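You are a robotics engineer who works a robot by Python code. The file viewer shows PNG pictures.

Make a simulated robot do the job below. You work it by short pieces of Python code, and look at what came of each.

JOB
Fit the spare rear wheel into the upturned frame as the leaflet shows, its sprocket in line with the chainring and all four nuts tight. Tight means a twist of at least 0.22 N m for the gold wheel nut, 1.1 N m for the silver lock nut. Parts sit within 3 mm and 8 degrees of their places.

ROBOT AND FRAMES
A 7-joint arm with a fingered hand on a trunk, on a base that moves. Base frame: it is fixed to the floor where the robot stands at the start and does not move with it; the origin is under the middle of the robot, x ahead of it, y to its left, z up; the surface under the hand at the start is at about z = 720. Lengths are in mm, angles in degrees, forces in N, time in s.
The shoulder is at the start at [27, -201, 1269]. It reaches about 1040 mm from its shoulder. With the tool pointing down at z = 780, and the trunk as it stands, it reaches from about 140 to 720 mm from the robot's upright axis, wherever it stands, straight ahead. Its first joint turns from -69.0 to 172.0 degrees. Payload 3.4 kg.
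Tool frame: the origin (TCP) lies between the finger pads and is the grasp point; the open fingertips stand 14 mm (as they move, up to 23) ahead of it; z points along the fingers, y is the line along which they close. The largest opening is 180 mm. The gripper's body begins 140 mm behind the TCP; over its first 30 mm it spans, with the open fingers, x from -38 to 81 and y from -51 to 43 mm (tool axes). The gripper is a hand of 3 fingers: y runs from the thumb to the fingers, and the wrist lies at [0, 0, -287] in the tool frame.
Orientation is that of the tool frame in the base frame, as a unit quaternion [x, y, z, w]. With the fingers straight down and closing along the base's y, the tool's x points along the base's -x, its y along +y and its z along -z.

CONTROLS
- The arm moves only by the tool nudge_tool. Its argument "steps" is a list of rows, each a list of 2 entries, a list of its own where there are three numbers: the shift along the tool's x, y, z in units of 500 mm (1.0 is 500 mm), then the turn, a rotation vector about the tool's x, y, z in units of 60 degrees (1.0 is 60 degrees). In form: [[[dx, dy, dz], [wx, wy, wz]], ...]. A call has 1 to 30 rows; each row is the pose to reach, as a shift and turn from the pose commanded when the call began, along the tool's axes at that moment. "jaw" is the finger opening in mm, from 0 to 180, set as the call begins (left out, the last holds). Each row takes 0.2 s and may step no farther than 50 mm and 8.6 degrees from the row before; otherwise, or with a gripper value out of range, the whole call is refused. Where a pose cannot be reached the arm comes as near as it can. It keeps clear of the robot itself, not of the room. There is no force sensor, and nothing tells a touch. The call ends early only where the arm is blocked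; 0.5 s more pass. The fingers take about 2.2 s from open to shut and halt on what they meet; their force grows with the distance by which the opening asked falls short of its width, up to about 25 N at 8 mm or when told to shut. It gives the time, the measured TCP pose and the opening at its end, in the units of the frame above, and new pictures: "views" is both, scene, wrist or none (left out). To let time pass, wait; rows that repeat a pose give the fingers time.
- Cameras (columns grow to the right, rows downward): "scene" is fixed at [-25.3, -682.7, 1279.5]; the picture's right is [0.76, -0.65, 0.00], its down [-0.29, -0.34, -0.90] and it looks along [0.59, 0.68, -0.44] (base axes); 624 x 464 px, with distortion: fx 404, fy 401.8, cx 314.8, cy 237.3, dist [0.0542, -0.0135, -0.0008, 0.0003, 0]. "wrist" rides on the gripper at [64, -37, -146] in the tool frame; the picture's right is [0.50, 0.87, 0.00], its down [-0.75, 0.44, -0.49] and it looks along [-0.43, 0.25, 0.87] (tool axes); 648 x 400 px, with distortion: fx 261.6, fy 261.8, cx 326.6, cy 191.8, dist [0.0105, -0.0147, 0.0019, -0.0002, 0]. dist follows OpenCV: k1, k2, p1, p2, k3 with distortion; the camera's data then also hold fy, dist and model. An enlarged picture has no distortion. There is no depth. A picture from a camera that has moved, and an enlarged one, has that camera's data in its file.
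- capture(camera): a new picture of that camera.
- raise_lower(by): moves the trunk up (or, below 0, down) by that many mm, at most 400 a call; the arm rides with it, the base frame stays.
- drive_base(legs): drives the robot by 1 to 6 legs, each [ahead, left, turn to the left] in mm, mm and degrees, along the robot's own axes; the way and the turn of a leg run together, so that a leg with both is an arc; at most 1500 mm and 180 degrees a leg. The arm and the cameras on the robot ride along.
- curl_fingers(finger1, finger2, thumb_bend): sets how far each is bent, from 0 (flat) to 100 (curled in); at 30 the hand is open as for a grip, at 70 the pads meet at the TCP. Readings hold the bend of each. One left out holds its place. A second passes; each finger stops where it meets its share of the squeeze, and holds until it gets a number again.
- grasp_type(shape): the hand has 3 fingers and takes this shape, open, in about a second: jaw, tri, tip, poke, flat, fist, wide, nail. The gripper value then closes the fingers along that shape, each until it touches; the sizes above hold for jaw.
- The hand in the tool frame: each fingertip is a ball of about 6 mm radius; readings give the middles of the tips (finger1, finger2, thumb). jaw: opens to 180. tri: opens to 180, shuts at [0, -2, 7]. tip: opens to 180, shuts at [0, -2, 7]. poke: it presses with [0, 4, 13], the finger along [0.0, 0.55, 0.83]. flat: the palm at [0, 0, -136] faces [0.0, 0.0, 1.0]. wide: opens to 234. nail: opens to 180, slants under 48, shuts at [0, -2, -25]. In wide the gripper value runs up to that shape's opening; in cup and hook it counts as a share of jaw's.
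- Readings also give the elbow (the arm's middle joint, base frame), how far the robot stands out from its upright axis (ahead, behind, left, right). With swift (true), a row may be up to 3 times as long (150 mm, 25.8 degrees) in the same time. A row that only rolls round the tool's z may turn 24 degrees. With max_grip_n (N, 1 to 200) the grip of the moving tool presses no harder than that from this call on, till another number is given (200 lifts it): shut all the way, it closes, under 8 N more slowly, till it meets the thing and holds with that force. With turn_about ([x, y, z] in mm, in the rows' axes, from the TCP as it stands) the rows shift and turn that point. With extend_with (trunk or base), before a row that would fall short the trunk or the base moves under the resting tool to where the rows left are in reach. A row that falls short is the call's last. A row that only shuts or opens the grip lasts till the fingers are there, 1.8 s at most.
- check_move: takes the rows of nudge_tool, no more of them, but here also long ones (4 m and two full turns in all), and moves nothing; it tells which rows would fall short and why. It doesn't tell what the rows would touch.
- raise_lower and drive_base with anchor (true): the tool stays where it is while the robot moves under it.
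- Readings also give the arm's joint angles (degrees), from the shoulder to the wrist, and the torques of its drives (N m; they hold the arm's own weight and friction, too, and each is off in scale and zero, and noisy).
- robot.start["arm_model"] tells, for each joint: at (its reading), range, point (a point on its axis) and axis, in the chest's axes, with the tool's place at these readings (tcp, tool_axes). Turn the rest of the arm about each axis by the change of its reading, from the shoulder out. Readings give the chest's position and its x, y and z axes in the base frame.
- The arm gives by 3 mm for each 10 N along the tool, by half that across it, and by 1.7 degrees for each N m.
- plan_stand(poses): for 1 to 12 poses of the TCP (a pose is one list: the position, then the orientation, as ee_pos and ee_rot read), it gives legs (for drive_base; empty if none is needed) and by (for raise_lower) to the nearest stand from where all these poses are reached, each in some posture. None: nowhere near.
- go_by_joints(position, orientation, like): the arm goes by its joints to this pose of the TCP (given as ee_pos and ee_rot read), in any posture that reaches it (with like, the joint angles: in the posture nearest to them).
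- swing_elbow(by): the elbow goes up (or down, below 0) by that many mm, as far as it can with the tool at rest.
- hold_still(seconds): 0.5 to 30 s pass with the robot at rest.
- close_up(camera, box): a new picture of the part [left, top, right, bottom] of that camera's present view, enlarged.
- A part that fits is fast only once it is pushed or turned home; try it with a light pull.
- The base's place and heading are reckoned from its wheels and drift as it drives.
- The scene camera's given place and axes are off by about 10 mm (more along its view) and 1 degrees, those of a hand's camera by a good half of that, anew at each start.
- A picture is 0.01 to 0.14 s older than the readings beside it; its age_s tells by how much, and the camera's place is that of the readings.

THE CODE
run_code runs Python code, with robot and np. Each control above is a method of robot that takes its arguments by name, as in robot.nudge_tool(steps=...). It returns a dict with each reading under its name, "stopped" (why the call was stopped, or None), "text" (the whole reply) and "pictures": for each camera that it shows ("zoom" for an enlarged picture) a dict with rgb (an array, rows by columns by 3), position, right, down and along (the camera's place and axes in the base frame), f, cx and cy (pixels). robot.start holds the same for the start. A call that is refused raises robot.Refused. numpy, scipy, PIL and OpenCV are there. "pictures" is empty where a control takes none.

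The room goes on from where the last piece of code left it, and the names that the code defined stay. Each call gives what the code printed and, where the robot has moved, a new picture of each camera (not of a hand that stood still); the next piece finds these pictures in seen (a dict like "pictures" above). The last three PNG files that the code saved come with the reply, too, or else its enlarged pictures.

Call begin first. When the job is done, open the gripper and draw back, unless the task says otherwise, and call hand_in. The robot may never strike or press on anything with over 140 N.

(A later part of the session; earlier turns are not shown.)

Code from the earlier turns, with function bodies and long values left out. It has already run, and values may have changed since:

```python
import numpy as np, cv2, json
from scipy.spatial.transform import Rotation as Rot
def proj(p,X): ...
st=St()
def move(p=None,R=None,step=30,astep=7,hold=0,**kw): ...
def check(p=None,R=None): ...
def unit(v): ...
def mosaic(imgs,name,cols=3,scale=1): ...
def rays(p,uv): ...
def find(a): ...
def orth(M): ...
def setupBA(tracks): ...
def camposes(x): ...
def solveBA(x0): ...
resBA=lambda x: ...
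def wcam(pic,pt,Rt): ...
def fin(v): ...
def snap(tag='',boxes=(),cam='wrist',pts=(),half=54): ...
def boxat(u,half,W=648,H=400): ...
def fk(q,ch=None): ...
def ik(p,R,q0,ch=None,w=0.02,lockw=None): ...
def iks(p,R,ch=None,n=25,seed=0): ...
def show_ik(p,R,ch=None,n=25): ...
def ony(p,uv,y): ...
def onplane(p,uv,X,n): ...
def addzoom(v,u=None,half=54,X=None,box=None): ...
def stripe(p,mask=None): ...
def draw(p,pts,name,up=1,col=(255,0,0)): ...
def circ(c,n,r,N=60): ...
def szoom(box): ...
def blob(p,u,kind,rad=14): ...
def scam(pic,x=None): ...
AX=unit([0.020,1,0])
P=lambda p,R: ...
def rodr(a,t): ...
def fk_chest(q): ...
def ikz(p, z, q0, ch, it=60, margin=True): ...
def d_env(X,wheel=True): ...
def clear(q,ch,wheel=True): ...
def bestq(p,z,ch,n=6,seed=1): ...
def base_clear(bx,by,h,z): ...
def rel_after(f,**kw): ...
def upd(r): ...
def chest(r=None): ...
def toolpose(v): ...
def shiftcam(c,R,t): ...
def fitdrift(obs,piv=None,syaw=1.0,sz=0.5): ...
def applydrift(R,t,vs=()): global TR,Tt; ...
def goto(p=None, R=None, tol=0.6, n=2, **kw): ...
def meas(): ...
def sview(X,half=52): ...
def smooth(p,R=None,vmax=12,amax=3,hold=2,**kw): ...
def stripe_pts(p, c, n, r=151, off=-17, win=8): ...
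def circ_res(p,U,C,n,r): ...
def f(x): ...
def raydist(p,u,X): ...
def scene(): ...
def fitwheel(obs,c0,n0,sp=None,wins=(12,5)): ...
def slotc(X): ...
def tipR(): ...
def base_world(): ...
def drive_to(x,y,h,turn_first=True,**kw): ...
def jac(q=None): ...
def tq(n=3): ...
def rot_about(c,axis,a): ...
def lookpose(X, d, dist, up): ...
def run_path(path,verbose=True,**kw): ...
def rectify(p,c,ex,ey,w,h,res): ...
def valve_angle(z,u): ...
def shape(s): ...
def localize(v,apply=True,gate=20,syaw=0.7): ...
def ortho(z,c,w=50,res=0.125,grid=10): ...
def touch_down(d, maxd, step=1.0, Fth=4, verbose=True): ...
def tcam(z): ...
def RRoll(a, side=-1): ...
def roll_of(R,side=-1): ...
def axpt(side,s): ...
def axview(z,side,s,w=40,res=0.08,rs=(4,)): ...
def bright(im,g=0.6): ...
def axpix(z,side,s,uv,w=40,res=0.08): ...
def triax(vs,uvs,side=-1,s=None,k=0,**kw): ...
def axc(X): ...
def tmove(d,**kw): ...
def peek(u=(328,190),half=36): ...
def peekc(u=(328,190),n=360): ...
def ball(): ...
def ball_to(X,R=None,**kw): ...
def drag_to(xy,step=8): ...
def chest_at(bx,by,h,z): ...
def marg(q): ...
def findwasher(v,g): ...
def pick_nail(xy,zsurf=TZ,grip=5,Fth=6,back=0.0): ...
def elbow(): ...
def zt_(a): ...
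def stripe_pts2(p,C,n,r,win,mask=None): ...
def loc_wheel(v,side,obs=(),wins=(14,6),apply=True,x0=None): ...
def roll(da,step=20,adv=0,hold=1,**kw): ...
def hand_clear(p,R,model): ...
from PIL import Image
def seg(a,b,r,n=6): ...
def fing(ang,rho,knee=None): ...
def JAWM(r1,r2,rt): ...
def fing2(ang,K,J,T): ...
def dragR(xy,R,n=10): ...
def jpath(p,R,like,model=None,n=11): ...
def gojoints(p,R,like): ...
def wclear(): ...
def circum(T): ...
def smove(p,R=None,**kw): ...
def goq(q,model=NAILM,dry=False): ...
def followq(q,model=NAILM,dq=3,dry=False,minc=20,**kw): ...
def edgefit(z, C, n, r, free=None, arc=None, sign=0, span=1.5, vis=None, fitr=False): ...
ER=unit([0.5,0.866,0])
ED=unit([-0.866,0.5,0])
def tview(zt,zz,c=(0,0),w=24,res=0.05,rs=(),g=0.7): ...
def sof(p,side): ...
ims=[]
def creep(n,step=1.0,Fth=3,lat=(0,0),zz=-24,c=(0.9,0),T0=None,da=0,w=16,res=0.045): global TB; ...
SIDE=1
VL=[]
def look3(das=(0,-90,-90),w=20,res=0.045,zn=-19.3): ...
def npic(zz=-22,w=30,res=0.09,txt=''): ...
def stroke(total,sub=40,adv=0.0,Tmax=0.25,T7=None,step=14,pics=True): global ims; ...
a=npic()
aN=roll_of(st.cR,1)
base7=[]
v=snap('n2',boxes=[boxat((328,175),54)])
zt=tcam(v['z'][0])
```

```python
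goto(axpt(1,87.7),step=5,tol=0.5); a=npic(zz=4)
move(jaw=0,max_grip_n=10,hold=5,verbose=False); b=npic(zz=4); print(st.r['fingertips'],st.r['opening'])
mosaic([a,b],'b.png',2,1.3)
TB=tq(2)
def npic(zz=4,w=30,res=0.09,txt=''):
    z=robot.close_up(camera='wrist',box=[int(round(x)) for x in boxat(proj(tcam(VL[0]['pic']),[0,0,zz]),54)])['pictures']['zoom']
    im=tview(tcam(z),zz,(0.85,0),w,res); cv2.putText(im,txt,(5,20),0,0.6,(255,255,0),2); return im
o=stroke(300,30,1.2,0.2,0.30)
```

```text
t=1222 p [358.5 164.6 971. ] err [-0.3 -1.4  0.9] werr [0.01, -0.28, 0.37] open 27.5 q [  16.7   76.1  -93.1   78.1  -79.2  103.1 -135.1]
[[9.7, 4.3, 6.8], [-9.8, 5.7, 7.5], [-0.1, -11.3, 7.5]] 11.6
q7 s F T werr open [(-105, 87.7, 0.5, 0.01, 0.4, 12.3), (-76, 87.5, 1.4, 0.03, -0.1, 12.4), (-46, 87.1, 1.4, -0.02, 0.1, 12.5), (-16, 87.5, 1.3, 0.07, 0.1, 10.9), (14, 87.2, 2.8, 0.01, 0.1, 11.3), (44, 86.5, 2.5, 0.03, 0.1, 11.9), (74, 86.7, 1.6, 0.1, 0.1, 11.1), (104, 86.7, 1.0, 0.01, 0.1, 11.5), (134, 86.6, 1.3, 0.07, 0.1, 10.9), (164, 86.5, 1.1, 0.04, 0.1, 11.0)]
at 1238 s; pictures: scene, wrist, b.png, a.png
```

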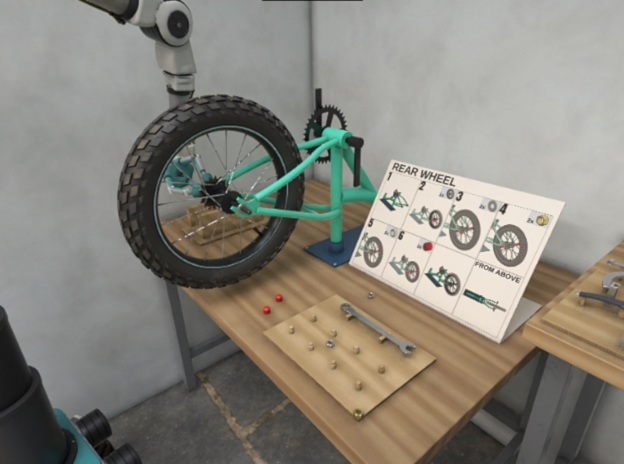

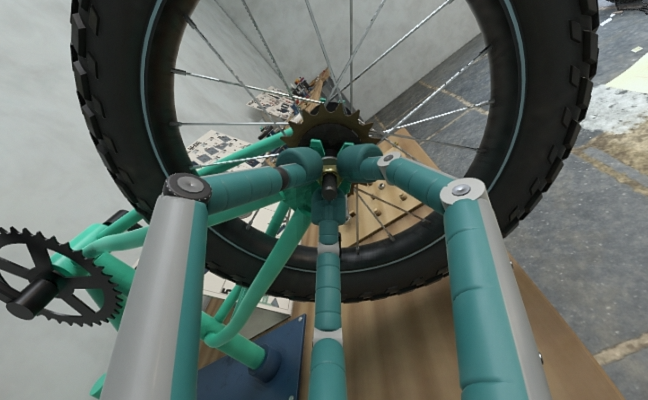

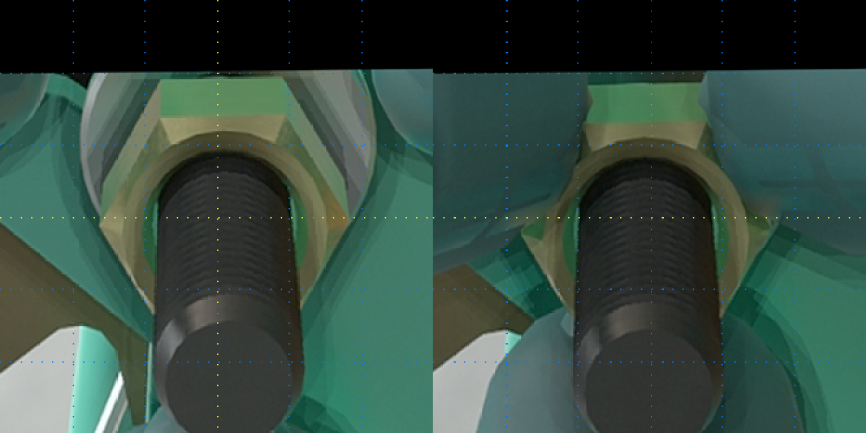

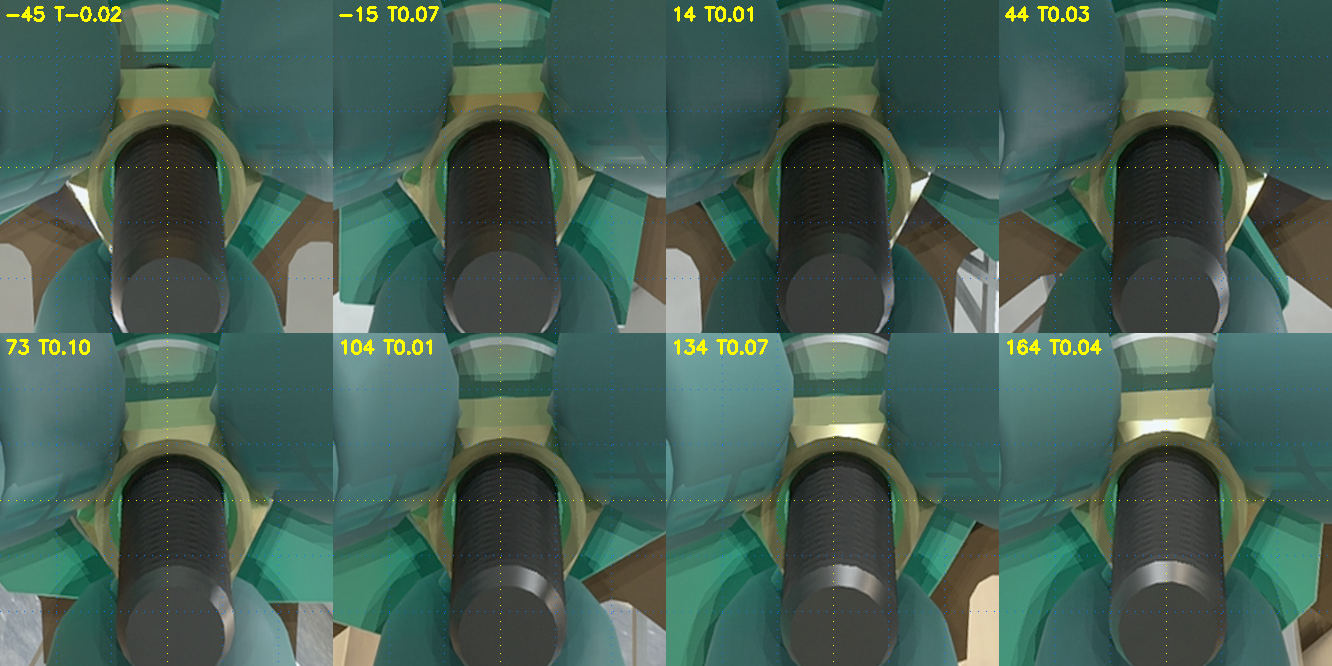

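```python
def rewind(da,jaw=27):
    move(jaw=jaw,max_grip_n=200,hold=3,verbose=False); roll(-da,step=22,hold=1,verbose=False)
def regrip(N=10):
    a=npic(txt='open'); move(jaw=0,max_grip_n=N,hold=4,verbose=False); b=npic(txt='shut'); print(st.r['fingertips'],st.r['opening'],round(sof(st.p,SIDE),1))
    mosaic([a,b],'b.png',2,1.3)
rewind(304); regrip(10)
TB=tq(2)
o=stroke(300,30,1.0,0.16,0.30)
```

```text
[[11.6, 5.7, 7.1], [-8.7, 5.2, 7.1], [0.1, -12.1, 7.2]] 11.3 85.9
q7 s F T werr open [(-110, 85.2, -2.3, 0.01, -0.0, 12.8), (-80, 85.3, -1.0, 0.07, 0.0, 12.4), (-50, 86.3, -1.0, -0.03, 0.2, 11.5), (-20, 86.3, 0.3, 0.08, 0.3, 11.4), (10, 86.4, -0.7, 0.12, -0.2, 11.2), (40, 86.2, 1.4, 0.08, 0.2, 11.7), (70, 86.2, 0.5, 0.07, 0.2, 11.7), (100, 86.2, 1.3, 0.09, 0.0, 11.7), (130, 86.1, 4.0, 0.1, 0.1, 11.7), (160, 86.3, 2.9, 0.05, 0.2, 12.6)]
at 1258 s; pictures: scene, wrist, b.png, a.png
```

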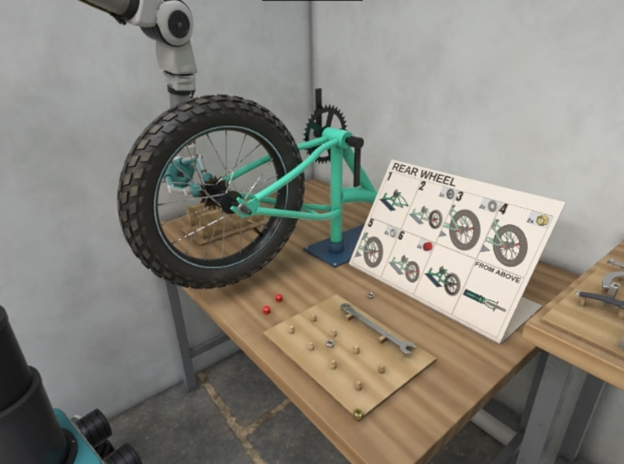

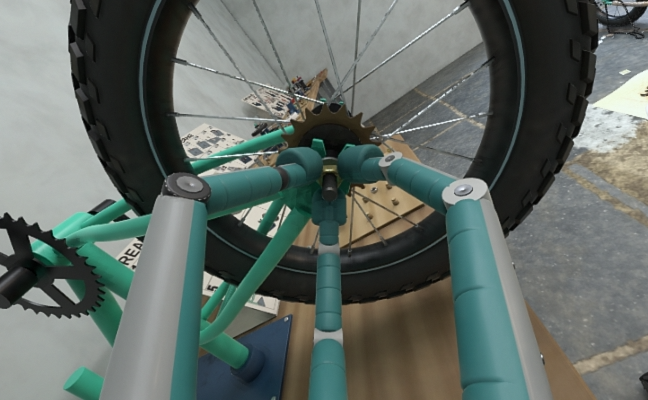

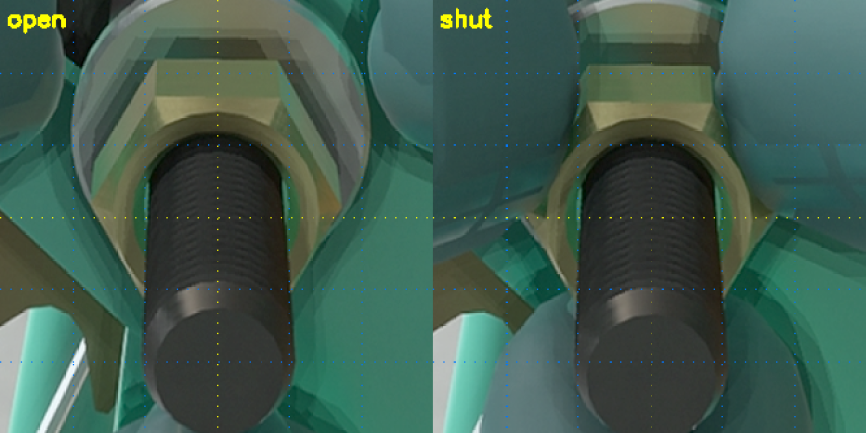

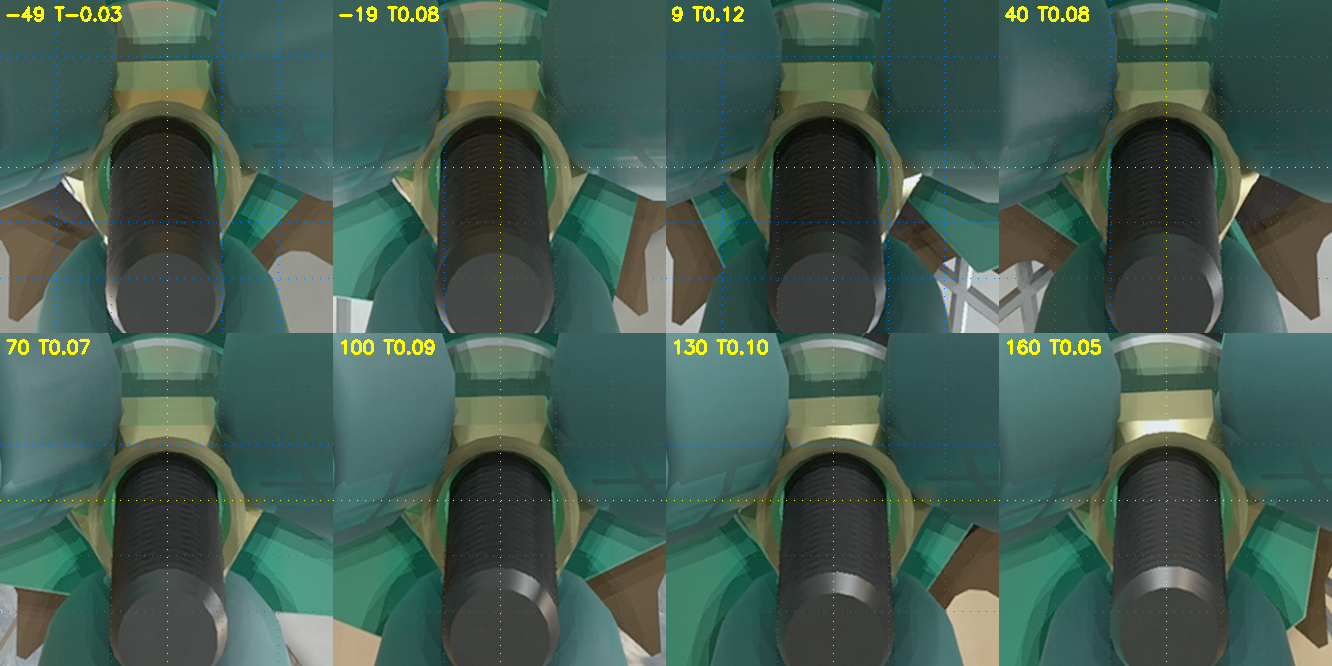

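```python
rewind(120,30)
print(roll_of(st.cR,1))
tmove([0,0,-45],step=12,hold=0,verbose=False)
RAX=st.cR.copy()
# tilt so that the camera looks more from the side
Xn=axpt(1,77); Rs=rot_about if False else None
ax_=st.cR@ER
Rt=Rot.from_rotvec(np.radians(25)*ax_).as_matrix()
for sg in(1,-1):
    Rt=Rot.from_rotvec(sg*np.radians(28)*ax_).as_matrix(); R=Rt@st.cR; p=Xn+Rt@(st.cp-Xn); cam=p+R@[64,-37,-146]
    print(sg,p.round(0),np.degrees(np.arccos(unit(cam-Xn)@AX)).round(0),hand_clear(p,R,JAWM(21,21,21)),check(p,R)[:60])
```

```text
35.99999999999998
1 [334. 203. 967.] 8.0 {'tire': 133, 'table': 174, 'axle': 8, 'stays': 41, 'stand': 152} every row is in reach
fingertips at the last pose, as now be
-1 [385. 202. 973.] 48.0 {'tire': 142, 'table': 198, 'axle': 4, 'stays': 26, 'stand': 127} every row is in reach
fingertips at the last pose, as now be
at 1263 s; pictures: scene, wrist
```

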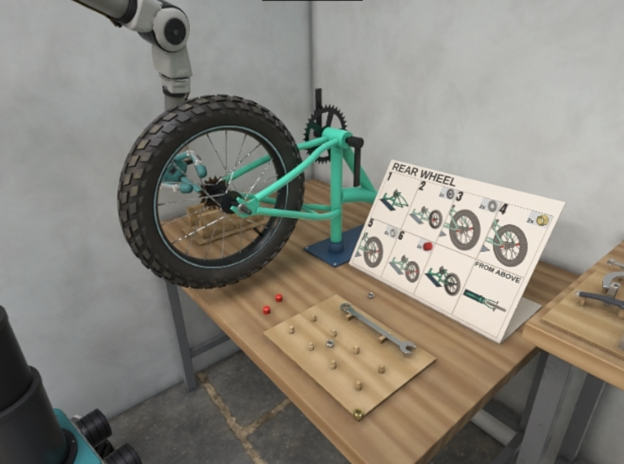

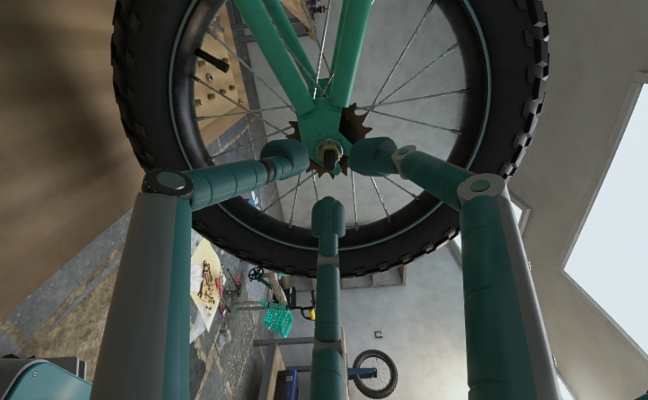

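```python
PAX=st.cp.copy()
Rt=Rot.from_rotvec(-np.radians(22)*ax_).as_matrix(); R=Rt@RAX
side_=RAX@(-ED); p=axpt(1,125)+side_*120+RAX@ER*35
print(hand_clear(p,R,JAWM(21,21,21)),check(p,R)[:80])
smove(p,R,step=20,astep=4,hold=1)
v=snap('gap',pts=[axpt(1,85)],half=54); print(np.degrees(np.arccos(unit(v['c']['position']-Xn)@AX)))
def sideview(z,side,s0=88,w=44,h=30,res=0.04):
    # plane through the axle, facing the camera
    C=axpt(side,s0); e=unit(np.cross(AX,z['position']-C))
    im=bright(rectify(z,C,AX*side,e,w,h,res),0.7).copy()
    for k in range(int(np.ceil((s0-w/2)/5)*5),int(s0+w/2),5):
        i=int(round((k-s0+w/2)/res)); im[::8,i]=(255,255,0); cv2.putText(im,str(k),(i+2,15),0,0.5,(255,255,0),1)
    return im
Image.fromarray(sideview(v['zc'][0],1)).save('a.png')
```

```text
{'tire': 86, 'table': 242, 'axle': 89, 'stays': 27, 'stand': 168} every row is in reach
fingertips at the last pose, as now bent (base frame): [[4
t=1265 p [ 471.6  199.8 1016.4] err [-3.1  0.  -0.4] werr [-0.11, -0.03, 0.32] open 29.3 q [ 16.9  80.1 -97.5  48.1 -64.5 111.7  12. ]
  clear 114 (3, 'wall') elbow [ 423.  352. 1340.]
57.37472885860596
at 1265 s; pictures: scene, wrist, a.png
```

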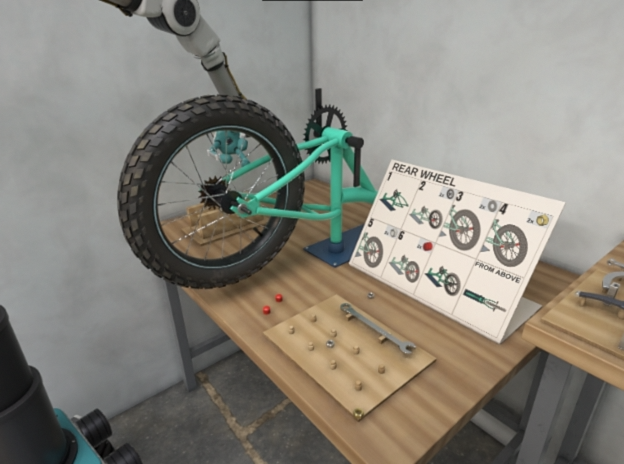

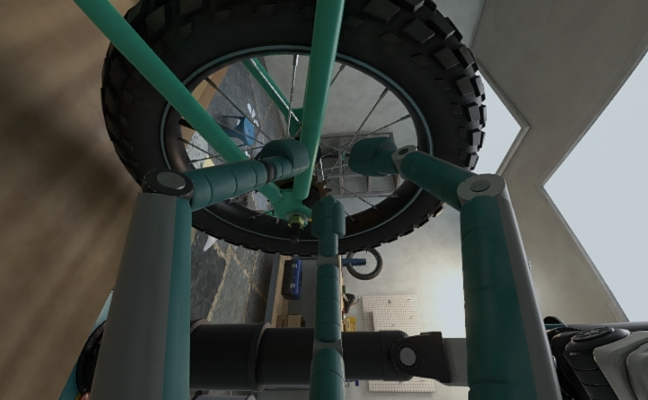

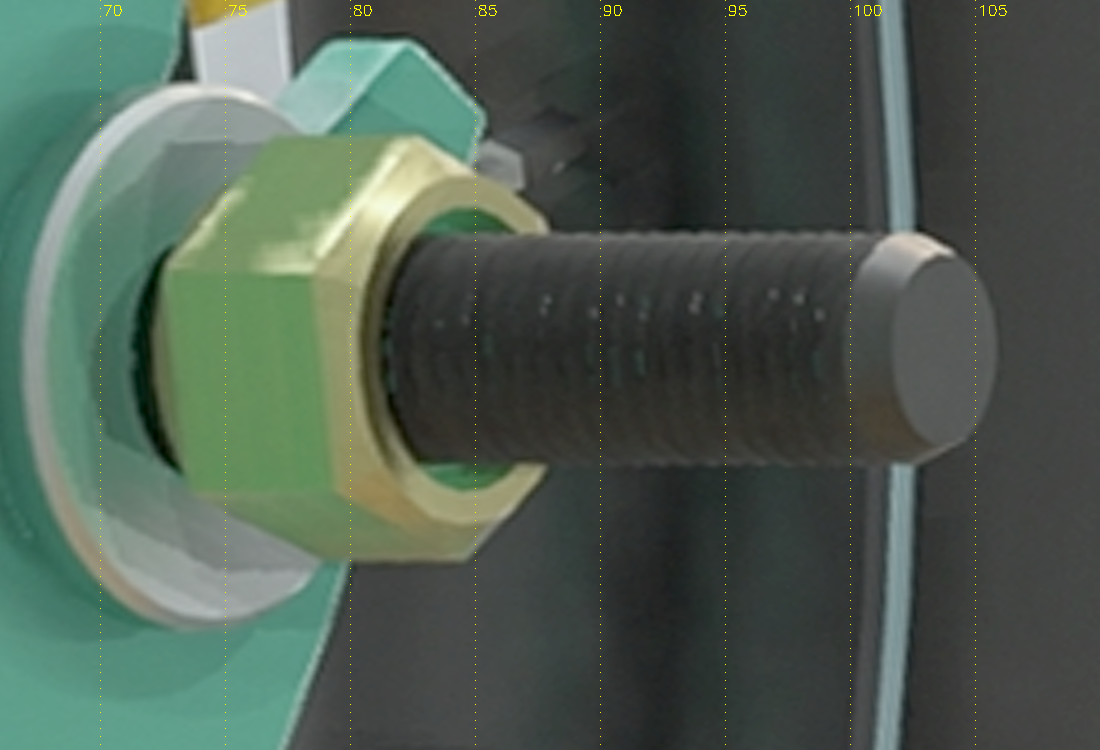

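```python
smove(axpt(1,128),RAX,step=20,astep=4,hold=0)
roll(-184,step=22,hold=0,verbose=False)
goto(axpt(1,100),step=10,n=1); goto(axpt(1,86.8),step=5,tol=0.5)
regrip(10); TB=tq(2)
o=stroke(300,30,0.8,0.18,0.30)
```

```text
t=1267 p [356.9 203.4 968.8] err [-2.3 -1.8 -0.7] werr [-0.16, 0.0, 0.5] open 29.3 q [ 26.2  74.4 -99.9  75.4 -77.5 106.3  39.9]
  clear 86 (3, 'wall') elbow [ 412.  381. 1309.]
t=1272 p [358.1 175.8 970.5] err [-2.7 -3.2  2.2] werr [-0.02, -0.36, 0.14] open 29.3 q [  19.5   75.7  -95.1   77.2  -78.7  104.1 -143.4]
t=1275 p [358.8 164.2 970.3] err [ 0.3 -1.3  0.4] werr [-0.07, -0.36, 0.3] open 29.3 q [  18.3   76.3  -95.4   78.5  -78.7  102.5 -143. ]
[[9.8, 6.3, 7.6], [-10.0, 6.5, 7.3], [0.3, -10.6, 6.4]] 9.9 86.9
q7 s F T werr open [(-114, 86.9, -0.1, 0.04, 0.2, 10.0), (-83, 87.2, -0.0, 0.08, 0.0, 9.3), (-53, 87.2, 1.7, 0.09, 0.1, 9.2), (-24, 87.1, 0.0, 0.06, 0.1, 9.2), (6, 87.1, 1.4, 0.09, 0.0, 9.0), (36, 87.0, 1.7, 0.09, 0.2, 9.0), (66, 85.1, 3.5, 0.02, 0.2, 10.1), (96, 85.3, 0.4, 0.12, 0.1, 9.6), (126, 85.3, 1.8, 0.06, 0.1, 9.5), (156, 86.8, -0.5, 0.08, -0.1, 9.1)]
at 1290 s; pictures: scene, wrist, b.png, a.png
```

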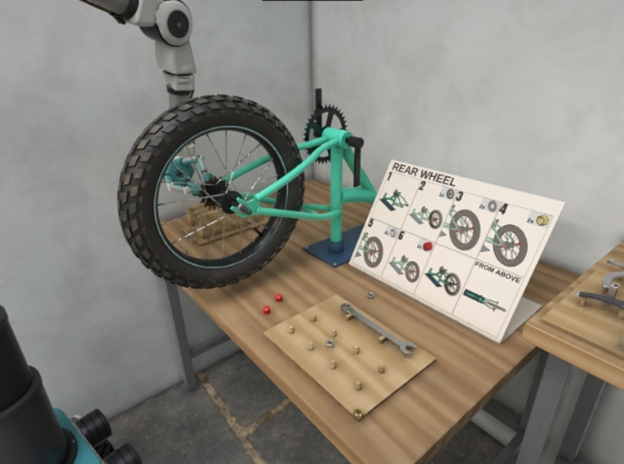

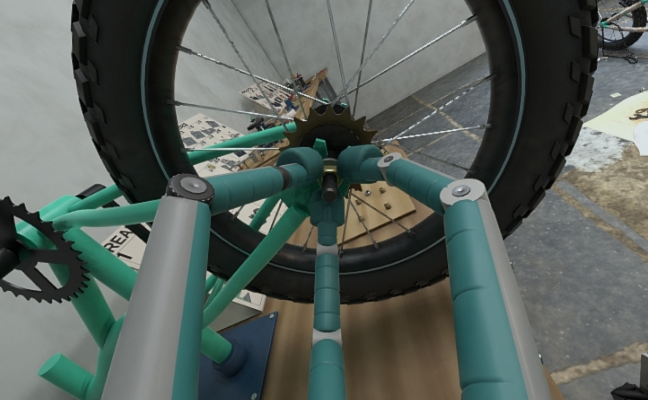

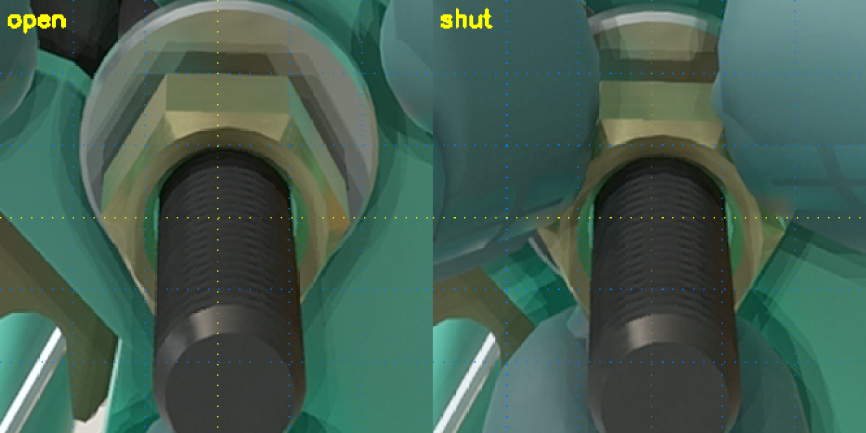

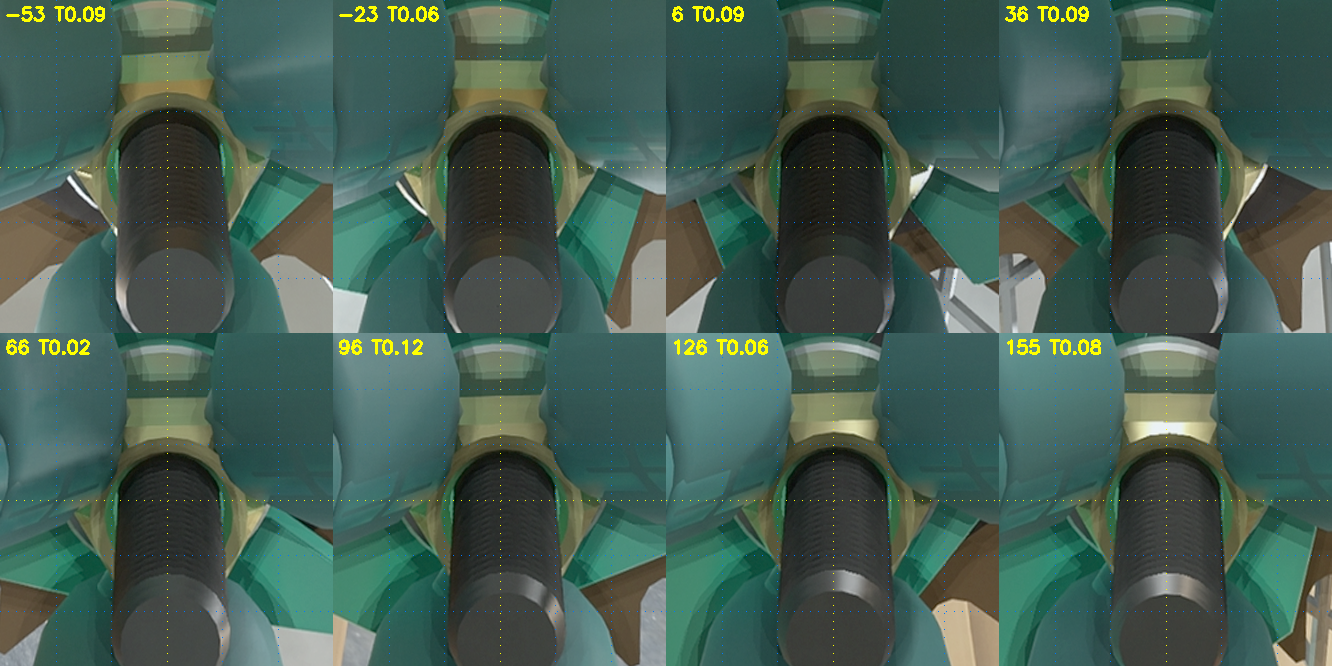

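```python
rewind(303); regrip(10); TB=tq(2)
o=stroke(300,20,0.6,0.18,0.30)
```

```text
[[10.4, 5.9, 5.7], [-10.2, 4.5, 7.2], [-0.2, -10.9, 7.3]] 12.4 85.3
q7 s F T werr open [(-127, 85.6, -0.8, 0.05, -0.2, 12.3), (-107, 85.8, 0.7, 0.04, 0.1, 11.7), (-87, 85.9, 0.8, 0.08, 0.0, 11.7), (-67, 86.0, 0.0, 0.05, -0.2, 11.3), (-47, 85.9, 0.4, 0.05, -0.2, 11.4), (-26, 86.0, 1.8, 0.1, 0.1, 11.3), (-7, 86.0, 0.2, 0.08, -0.2, 11.3), (13, 86.1, 1.2, 0.03, 0.2, 11.4), (33, 85.9, 2.5, 0.09, -0.0, 12.7), (53, 85.9, 1.8, 0.15, 0.1, 10.9), (73, 85.7, 4.9, 0.1, 0.0, 11.6), (94, 85.6, 3.0, 0.09, 0.3, 12.5), (113, 85.8, 0.8, 0.07, -0.2, 12.6), (133, 85.1, 4.1, 0.11, -0.2, 12.7), (153, 85.9, 1.1, 0.0, -0.3, 11.7)]
at 1315 s; pictures: scene, wrist, b.png, a.png
```

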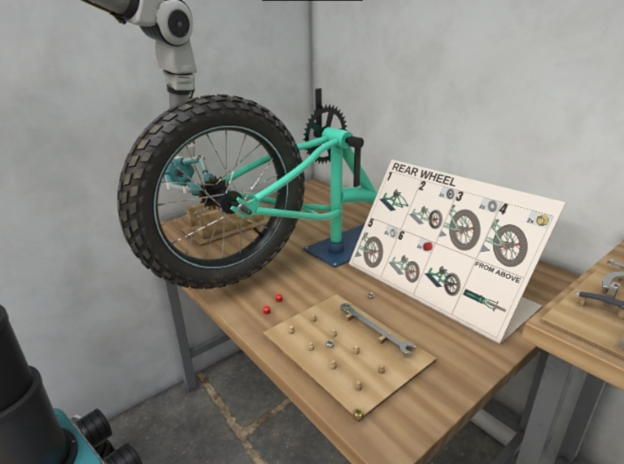

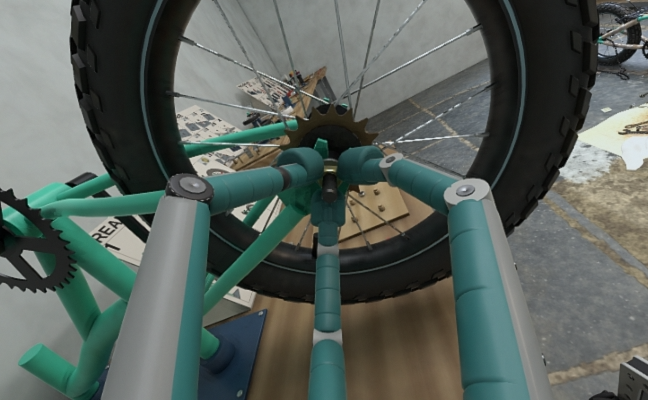

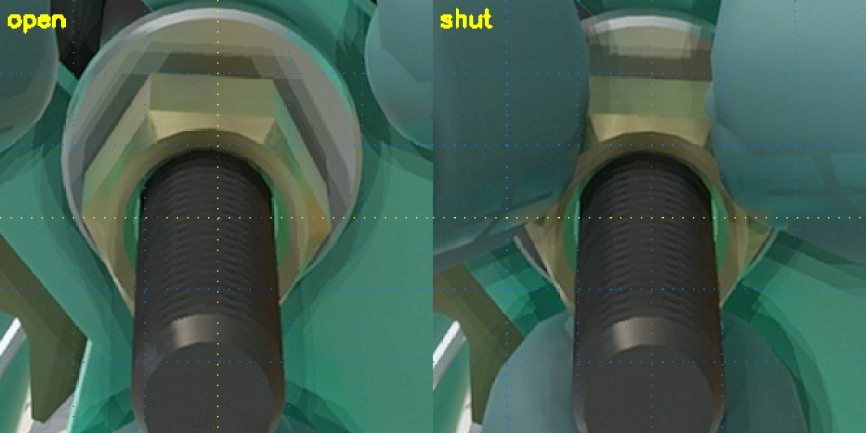

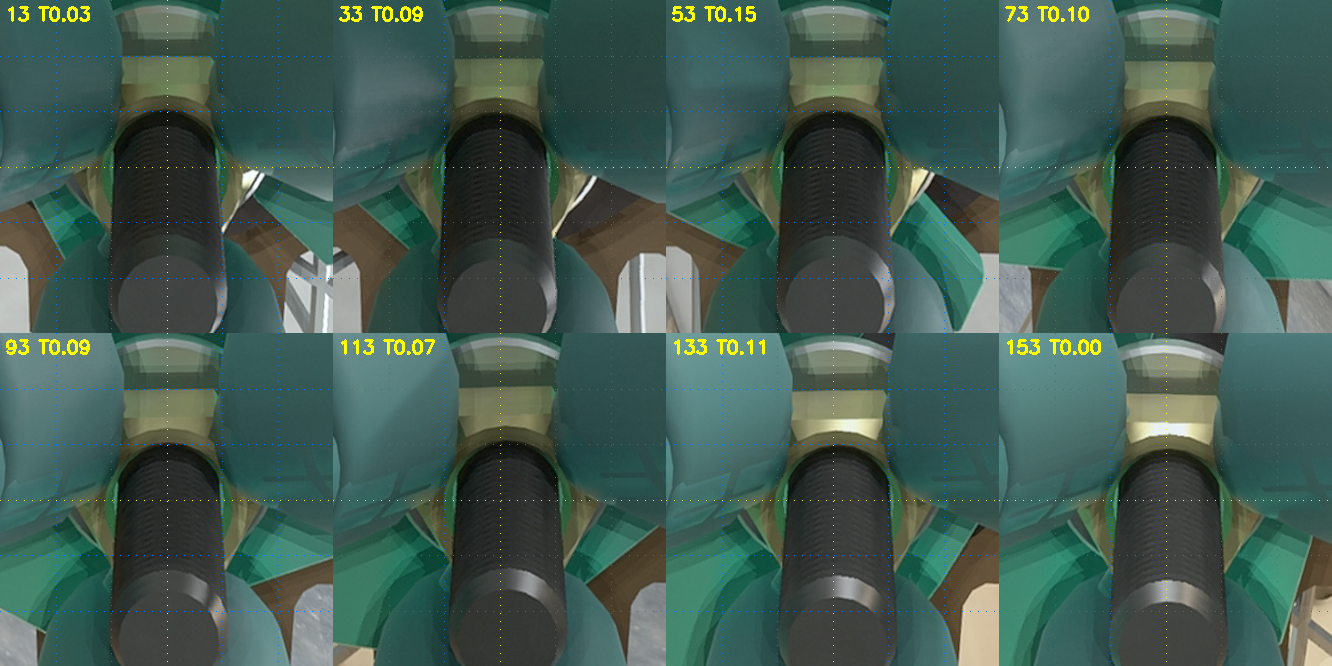

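```python
rewind(299); tmove([0,0,-0.4],hold=1,verbose=False); regrip(10); TB=tq(2)
o=stroke(300,15,0.0,0.18,0.30)
```

```text
[[10.5, 5.3, 6.5], [-9.1, 5.6, 7.5], [-0.3, -10.8, 6.9]] 12.6 85.8
q7 s F T werr open [(-131, 85.8, -0.8, 0.08, -0.2, 12.6), (-116, 85.9, -1.1, 0.07, -0.1, 12.1), (-100, 85.3, -0.1, 0.08, 0.0, 11.7), (-86, 85.3, -0.8, 0.05, -0.1, 11.7), (-70, 85.4, -2.3, 0.01, -0.0, 11.7), (-55, 85.4, 0.5, -0.01, 0.1, 11.7), (-41, 85.4, 1.1, 0.06, -0.2, 11.7), (-26, 85.4, 0.8, 0.09, -0.1, 11.7), (-11, 86.2, 1.6, 0.05, -0.0, 11.7), (4, 86.2, 1.4, 0.05, 0.2, 11.7), (19, 86.2, 2.7, 0.1, -0.2, 11.3), (35, 86.2, 1.8, 0.08, 0.2, 11.3), (49, 86.1, 3.1, 0.08, 0.2, 11.3), (64, 86.1, 2.4, 0.05, 0.1, 11.2), (79, 86.1, 1.1, 0.05, 0.0, 11.2), (94, 86.0, 0.3, 0.07, 0.1, 11.3), (109, 86.1, -0.9, 0.1, 0.2, 11.4), (124, 86.0, 0.2, 0.14, -0.1, 11.4), (139, 86.0, -0.1, 0.19, -0.2, 11.4)]
at 1344 s; pictures: scene, wrist, b.png, a.png
```

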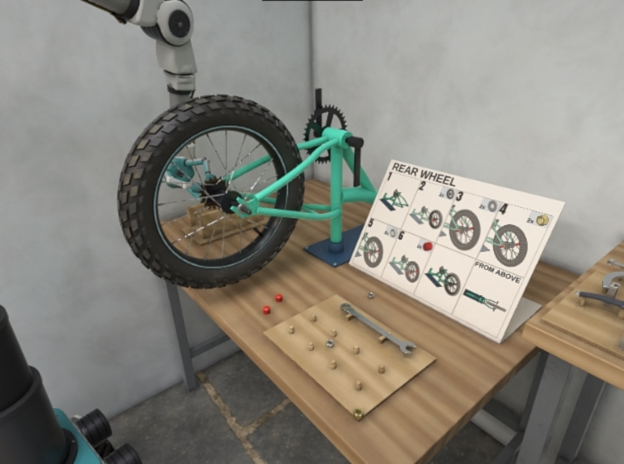

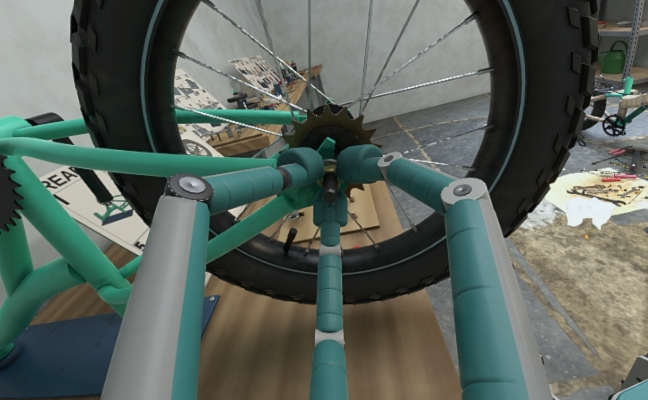

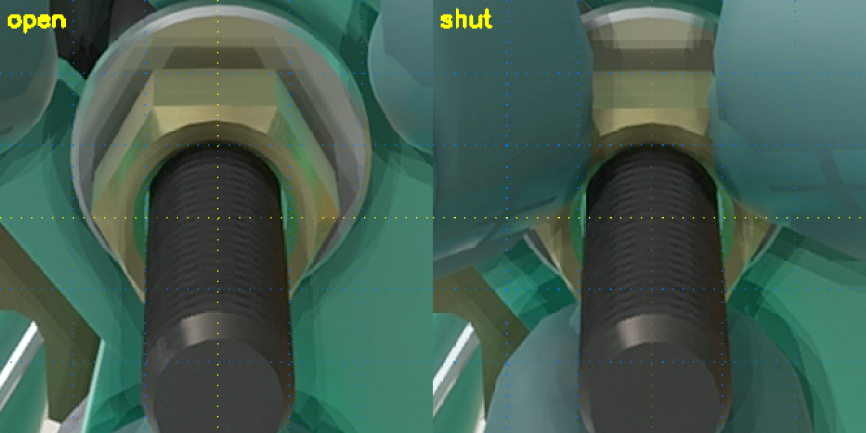

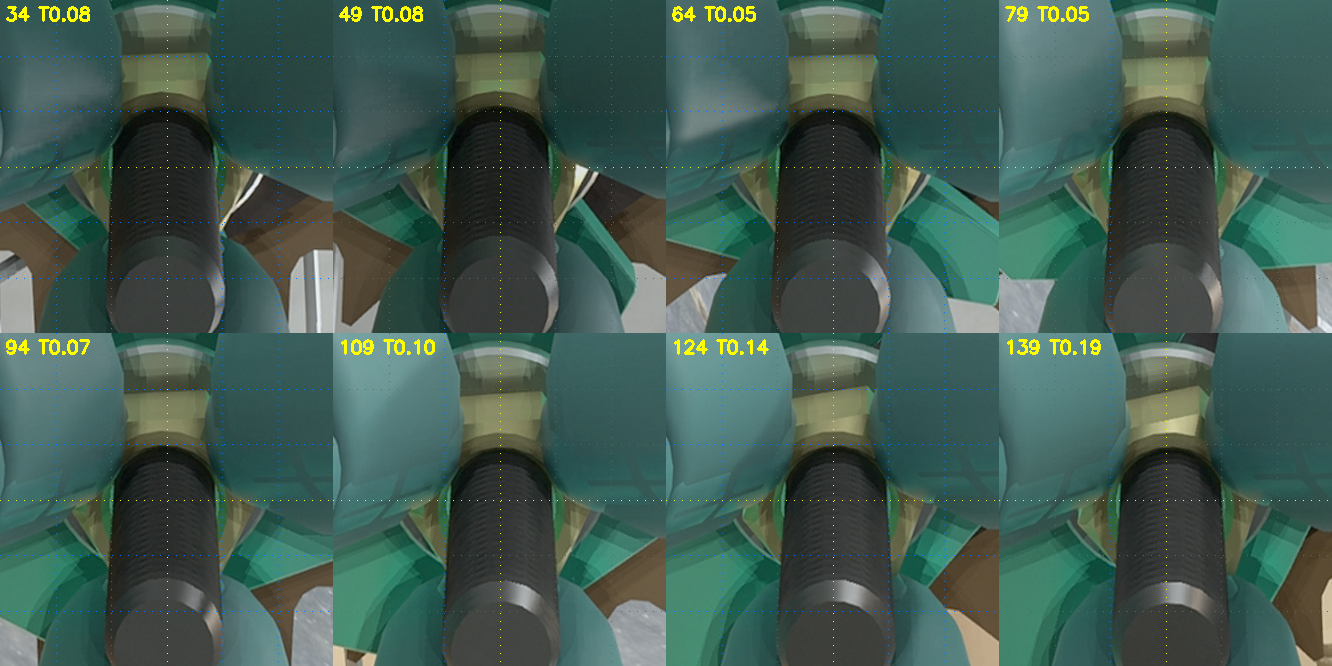

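```python
rewind(193); T0_=tq(4); print('free',T0_[6]); regrip(25); TB=tq(3); print(TB[6])
def tighten(n,da=8,Tmax=0.4,T7=0.30):
    global ims
    out=[]; ims=[]; g=jac()[:3].T@st.cR[:,2]
    for i in range(n):
        roll(da,step=4,hold=1,verbose=False); T=tq(2); Fp=g[:6]@(T-TB)[:6]/(g[:6]@g[:6])
        we=np.degrees(Rot.from_matrix(st.cR.T@st.R).as_rotvec())[2]
        out.append((round(st.q[6]),round(float(sof(st.p,SIDE)),1),round(float(Fp),1),round(float(T[6]-T7),2),round(float(we),1),st.r['opening']))
        ims.append(npic(txt='%d T%.2f'%(st.q[6],T[6]-T7)))
        if st.fail or T[6]-T7>Tmax: break
    print('q7 s F T werr open',out); mosaic(ims[-8:],'a.png',min(4,len(ims)),1)
tighten(8,8,0.38)
```

```text
free 0.30250000000000005
[[9.4, 6.3, 6.7], [-10.6, 6.2, 7.2], [0.4, -9.8, 5.8]] 12.2 86.4
0.30666666666666664
q7 s F T werr open [(-46, 85.8, -1.0, 0.04, -0.3, 12.2), (-38, 85.7, -0.7, 0.13, -0.5, 12.1), (-30, 88.7, 3.5, 0.05, -0.1, 3.2), (-21, 89.3, 5.4, 0.01, 0.1, 2.0), (-13, 89.1, 6.2, 0.04, 0.0, 2.0), (-6, 89.7, 6.3, 0.06, 0.1, 1.5), (2, 90.0, 5.4, 0.09, -0.1, 1.5), (10, 90.2, 6.6, 0.04, -0.3, 1.8)]
at 1368 s; pictures: scene, wrist, b.png, a.png
```

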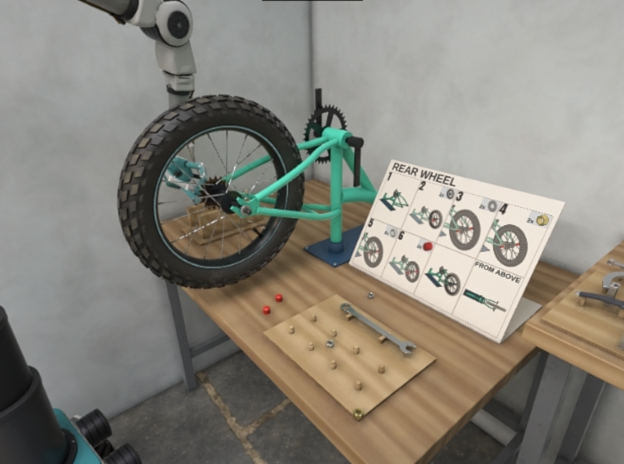

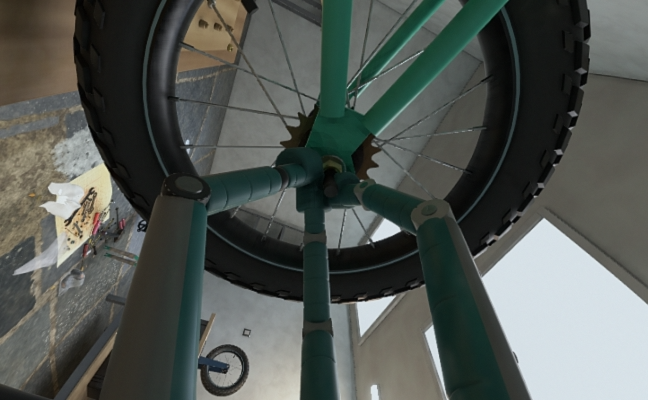

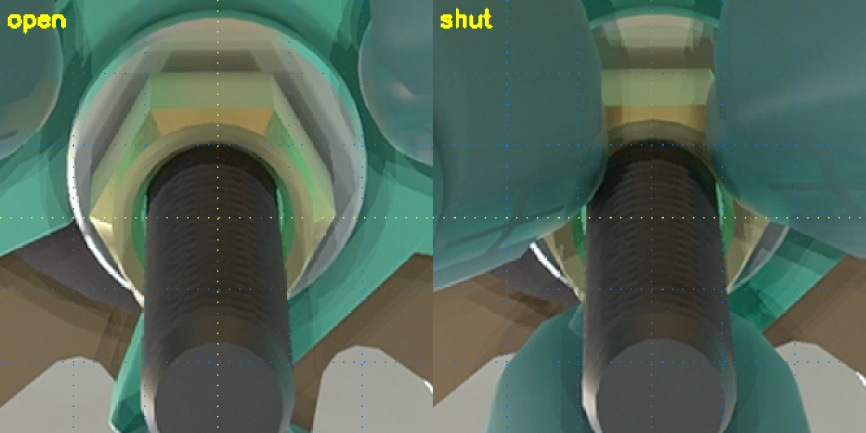

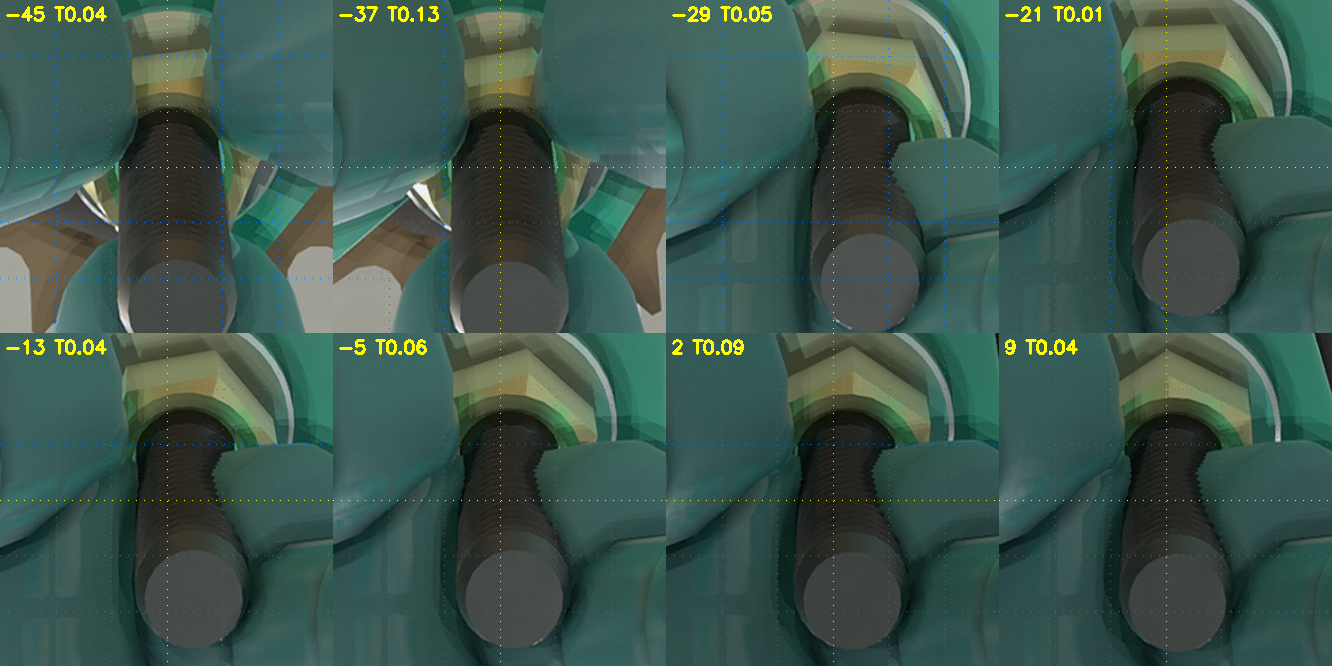

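```python
move(jaw=30,max_grip_n=200,hold=6,verbose=False); print(st.r['fingertips'])
roll(-32,hold=2,verbose=False); a=npic(txt='%d'%st.q[6]); print(st.q,sof(st.p,1),roll_of(st.cR,1))
Image.fromarray(cv2.resize(a,None,fx=2,fy=2)).save('a.png')
```

```text
[[19.5, 10.6, 6.6], [-19.1, 11.1, 6.6], [0.3, -22.3, 6.9]]
[ 20.2  76.  -98.   77.9 -77.9 102.1 -21.6] 85.07489115228863 -26.000000000000163
at 1375 s; pictures: scene, wrist, a.png
```

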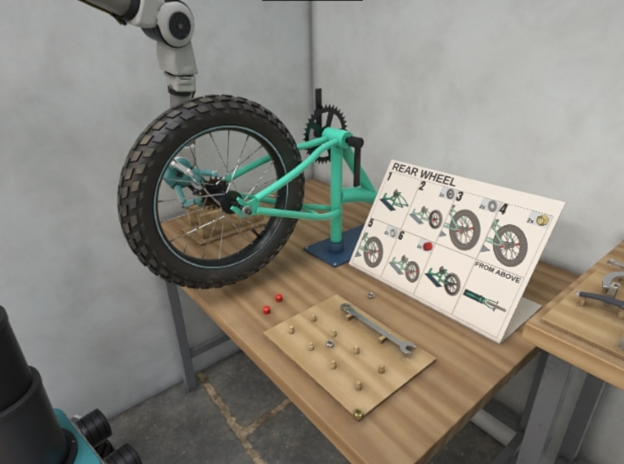

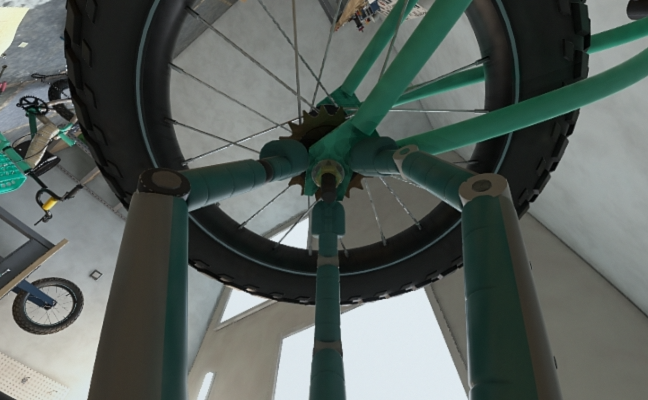

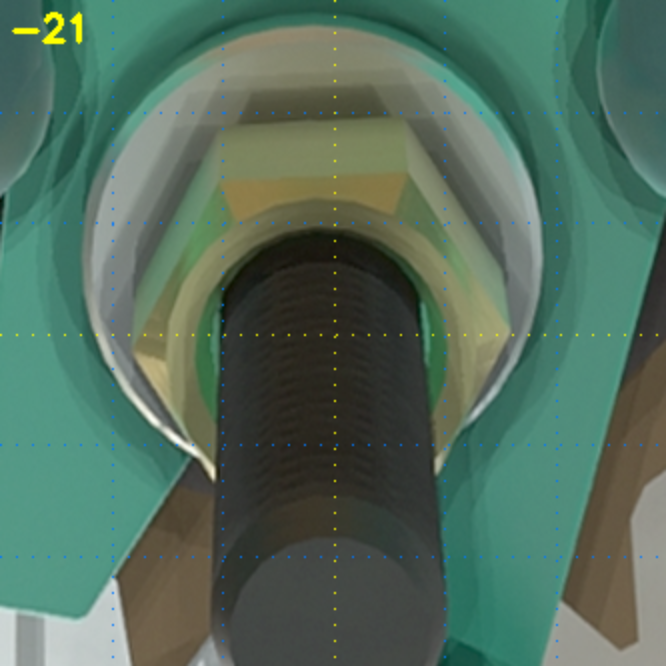

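```python
roll(-6,hold=1,verbose=False); tmove([0,0,-0.5],hold=1,verbose=False); regrip(12); TB=tq(3); print(TB[6])
def tighten(n,da=8,Tmax=0.4,T7=0.30,omin=8):
    global ims
    out=[]; ims=[]; g=jac()[:3].T@st.cR[:,2]
    for i in range(n):
        roll(da,step=4,hold=1,verbose=False); T=tq(3); Fp=g[:6]@(T-TB)[:6]/(g[:6]@g[:6])
        we=np.degrees(Rot.from_matrix(st.cR.T@st.R).as_rotvec())[2]
        out.append((round(st.q[6]),round(float(sof(st.p,SIDE)),1),round(float(Fp),1),round(float(T[6]-T7),2),round(float(we),1),st.r['opening']))
        ims.append(npic(txt='%d T%.2f'%(st.q[6],T[6]-T7)))
        if st.fail or T[6]-T7>Tmax or st.r['opening']<omin: break
    print('q7 s F T werr open',out); print(st.r['fingertips']); mosaic(ims[-8:],'a.png',min(4,len(ims)),1)
tighten(8,4,0.33)
```

```text
[[9.7, 5.4, 6.3], [-9.9, 5.0, 6.8], [0.1, -10.8, 6.6]] 11.9 86.8
0.3033333333333333
q7 s F T werr open [(-24, 87.2, -1.5, -0.01, -0.1, 11.1), (-20, 87.2, -2.1, 0.07, -0.2, 11.1), (-16, 87.1, -1.2, 0.16, -0.3, 11.2), (-12, 87.2, -1.6, 0.16, -0.1, 11.0), (-8, 87.2, -1.9, 0.17, -0.2, 11.0), (-4, 87.2, -2.0, 0.15, -0.1, 11.0), (0, 87.2, -2.8, 0.15, 0.2, 11.0), (4, 87.3, -3.5, 0.12, 0.0, 11.0)]
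[[10.0, 5.3, 7.0], [-9.9, 5.2, 7.4], [-0.3, -11.2, 6.5]]
at 1395 s; pictures: scene, wrist, b.png, a.png
```

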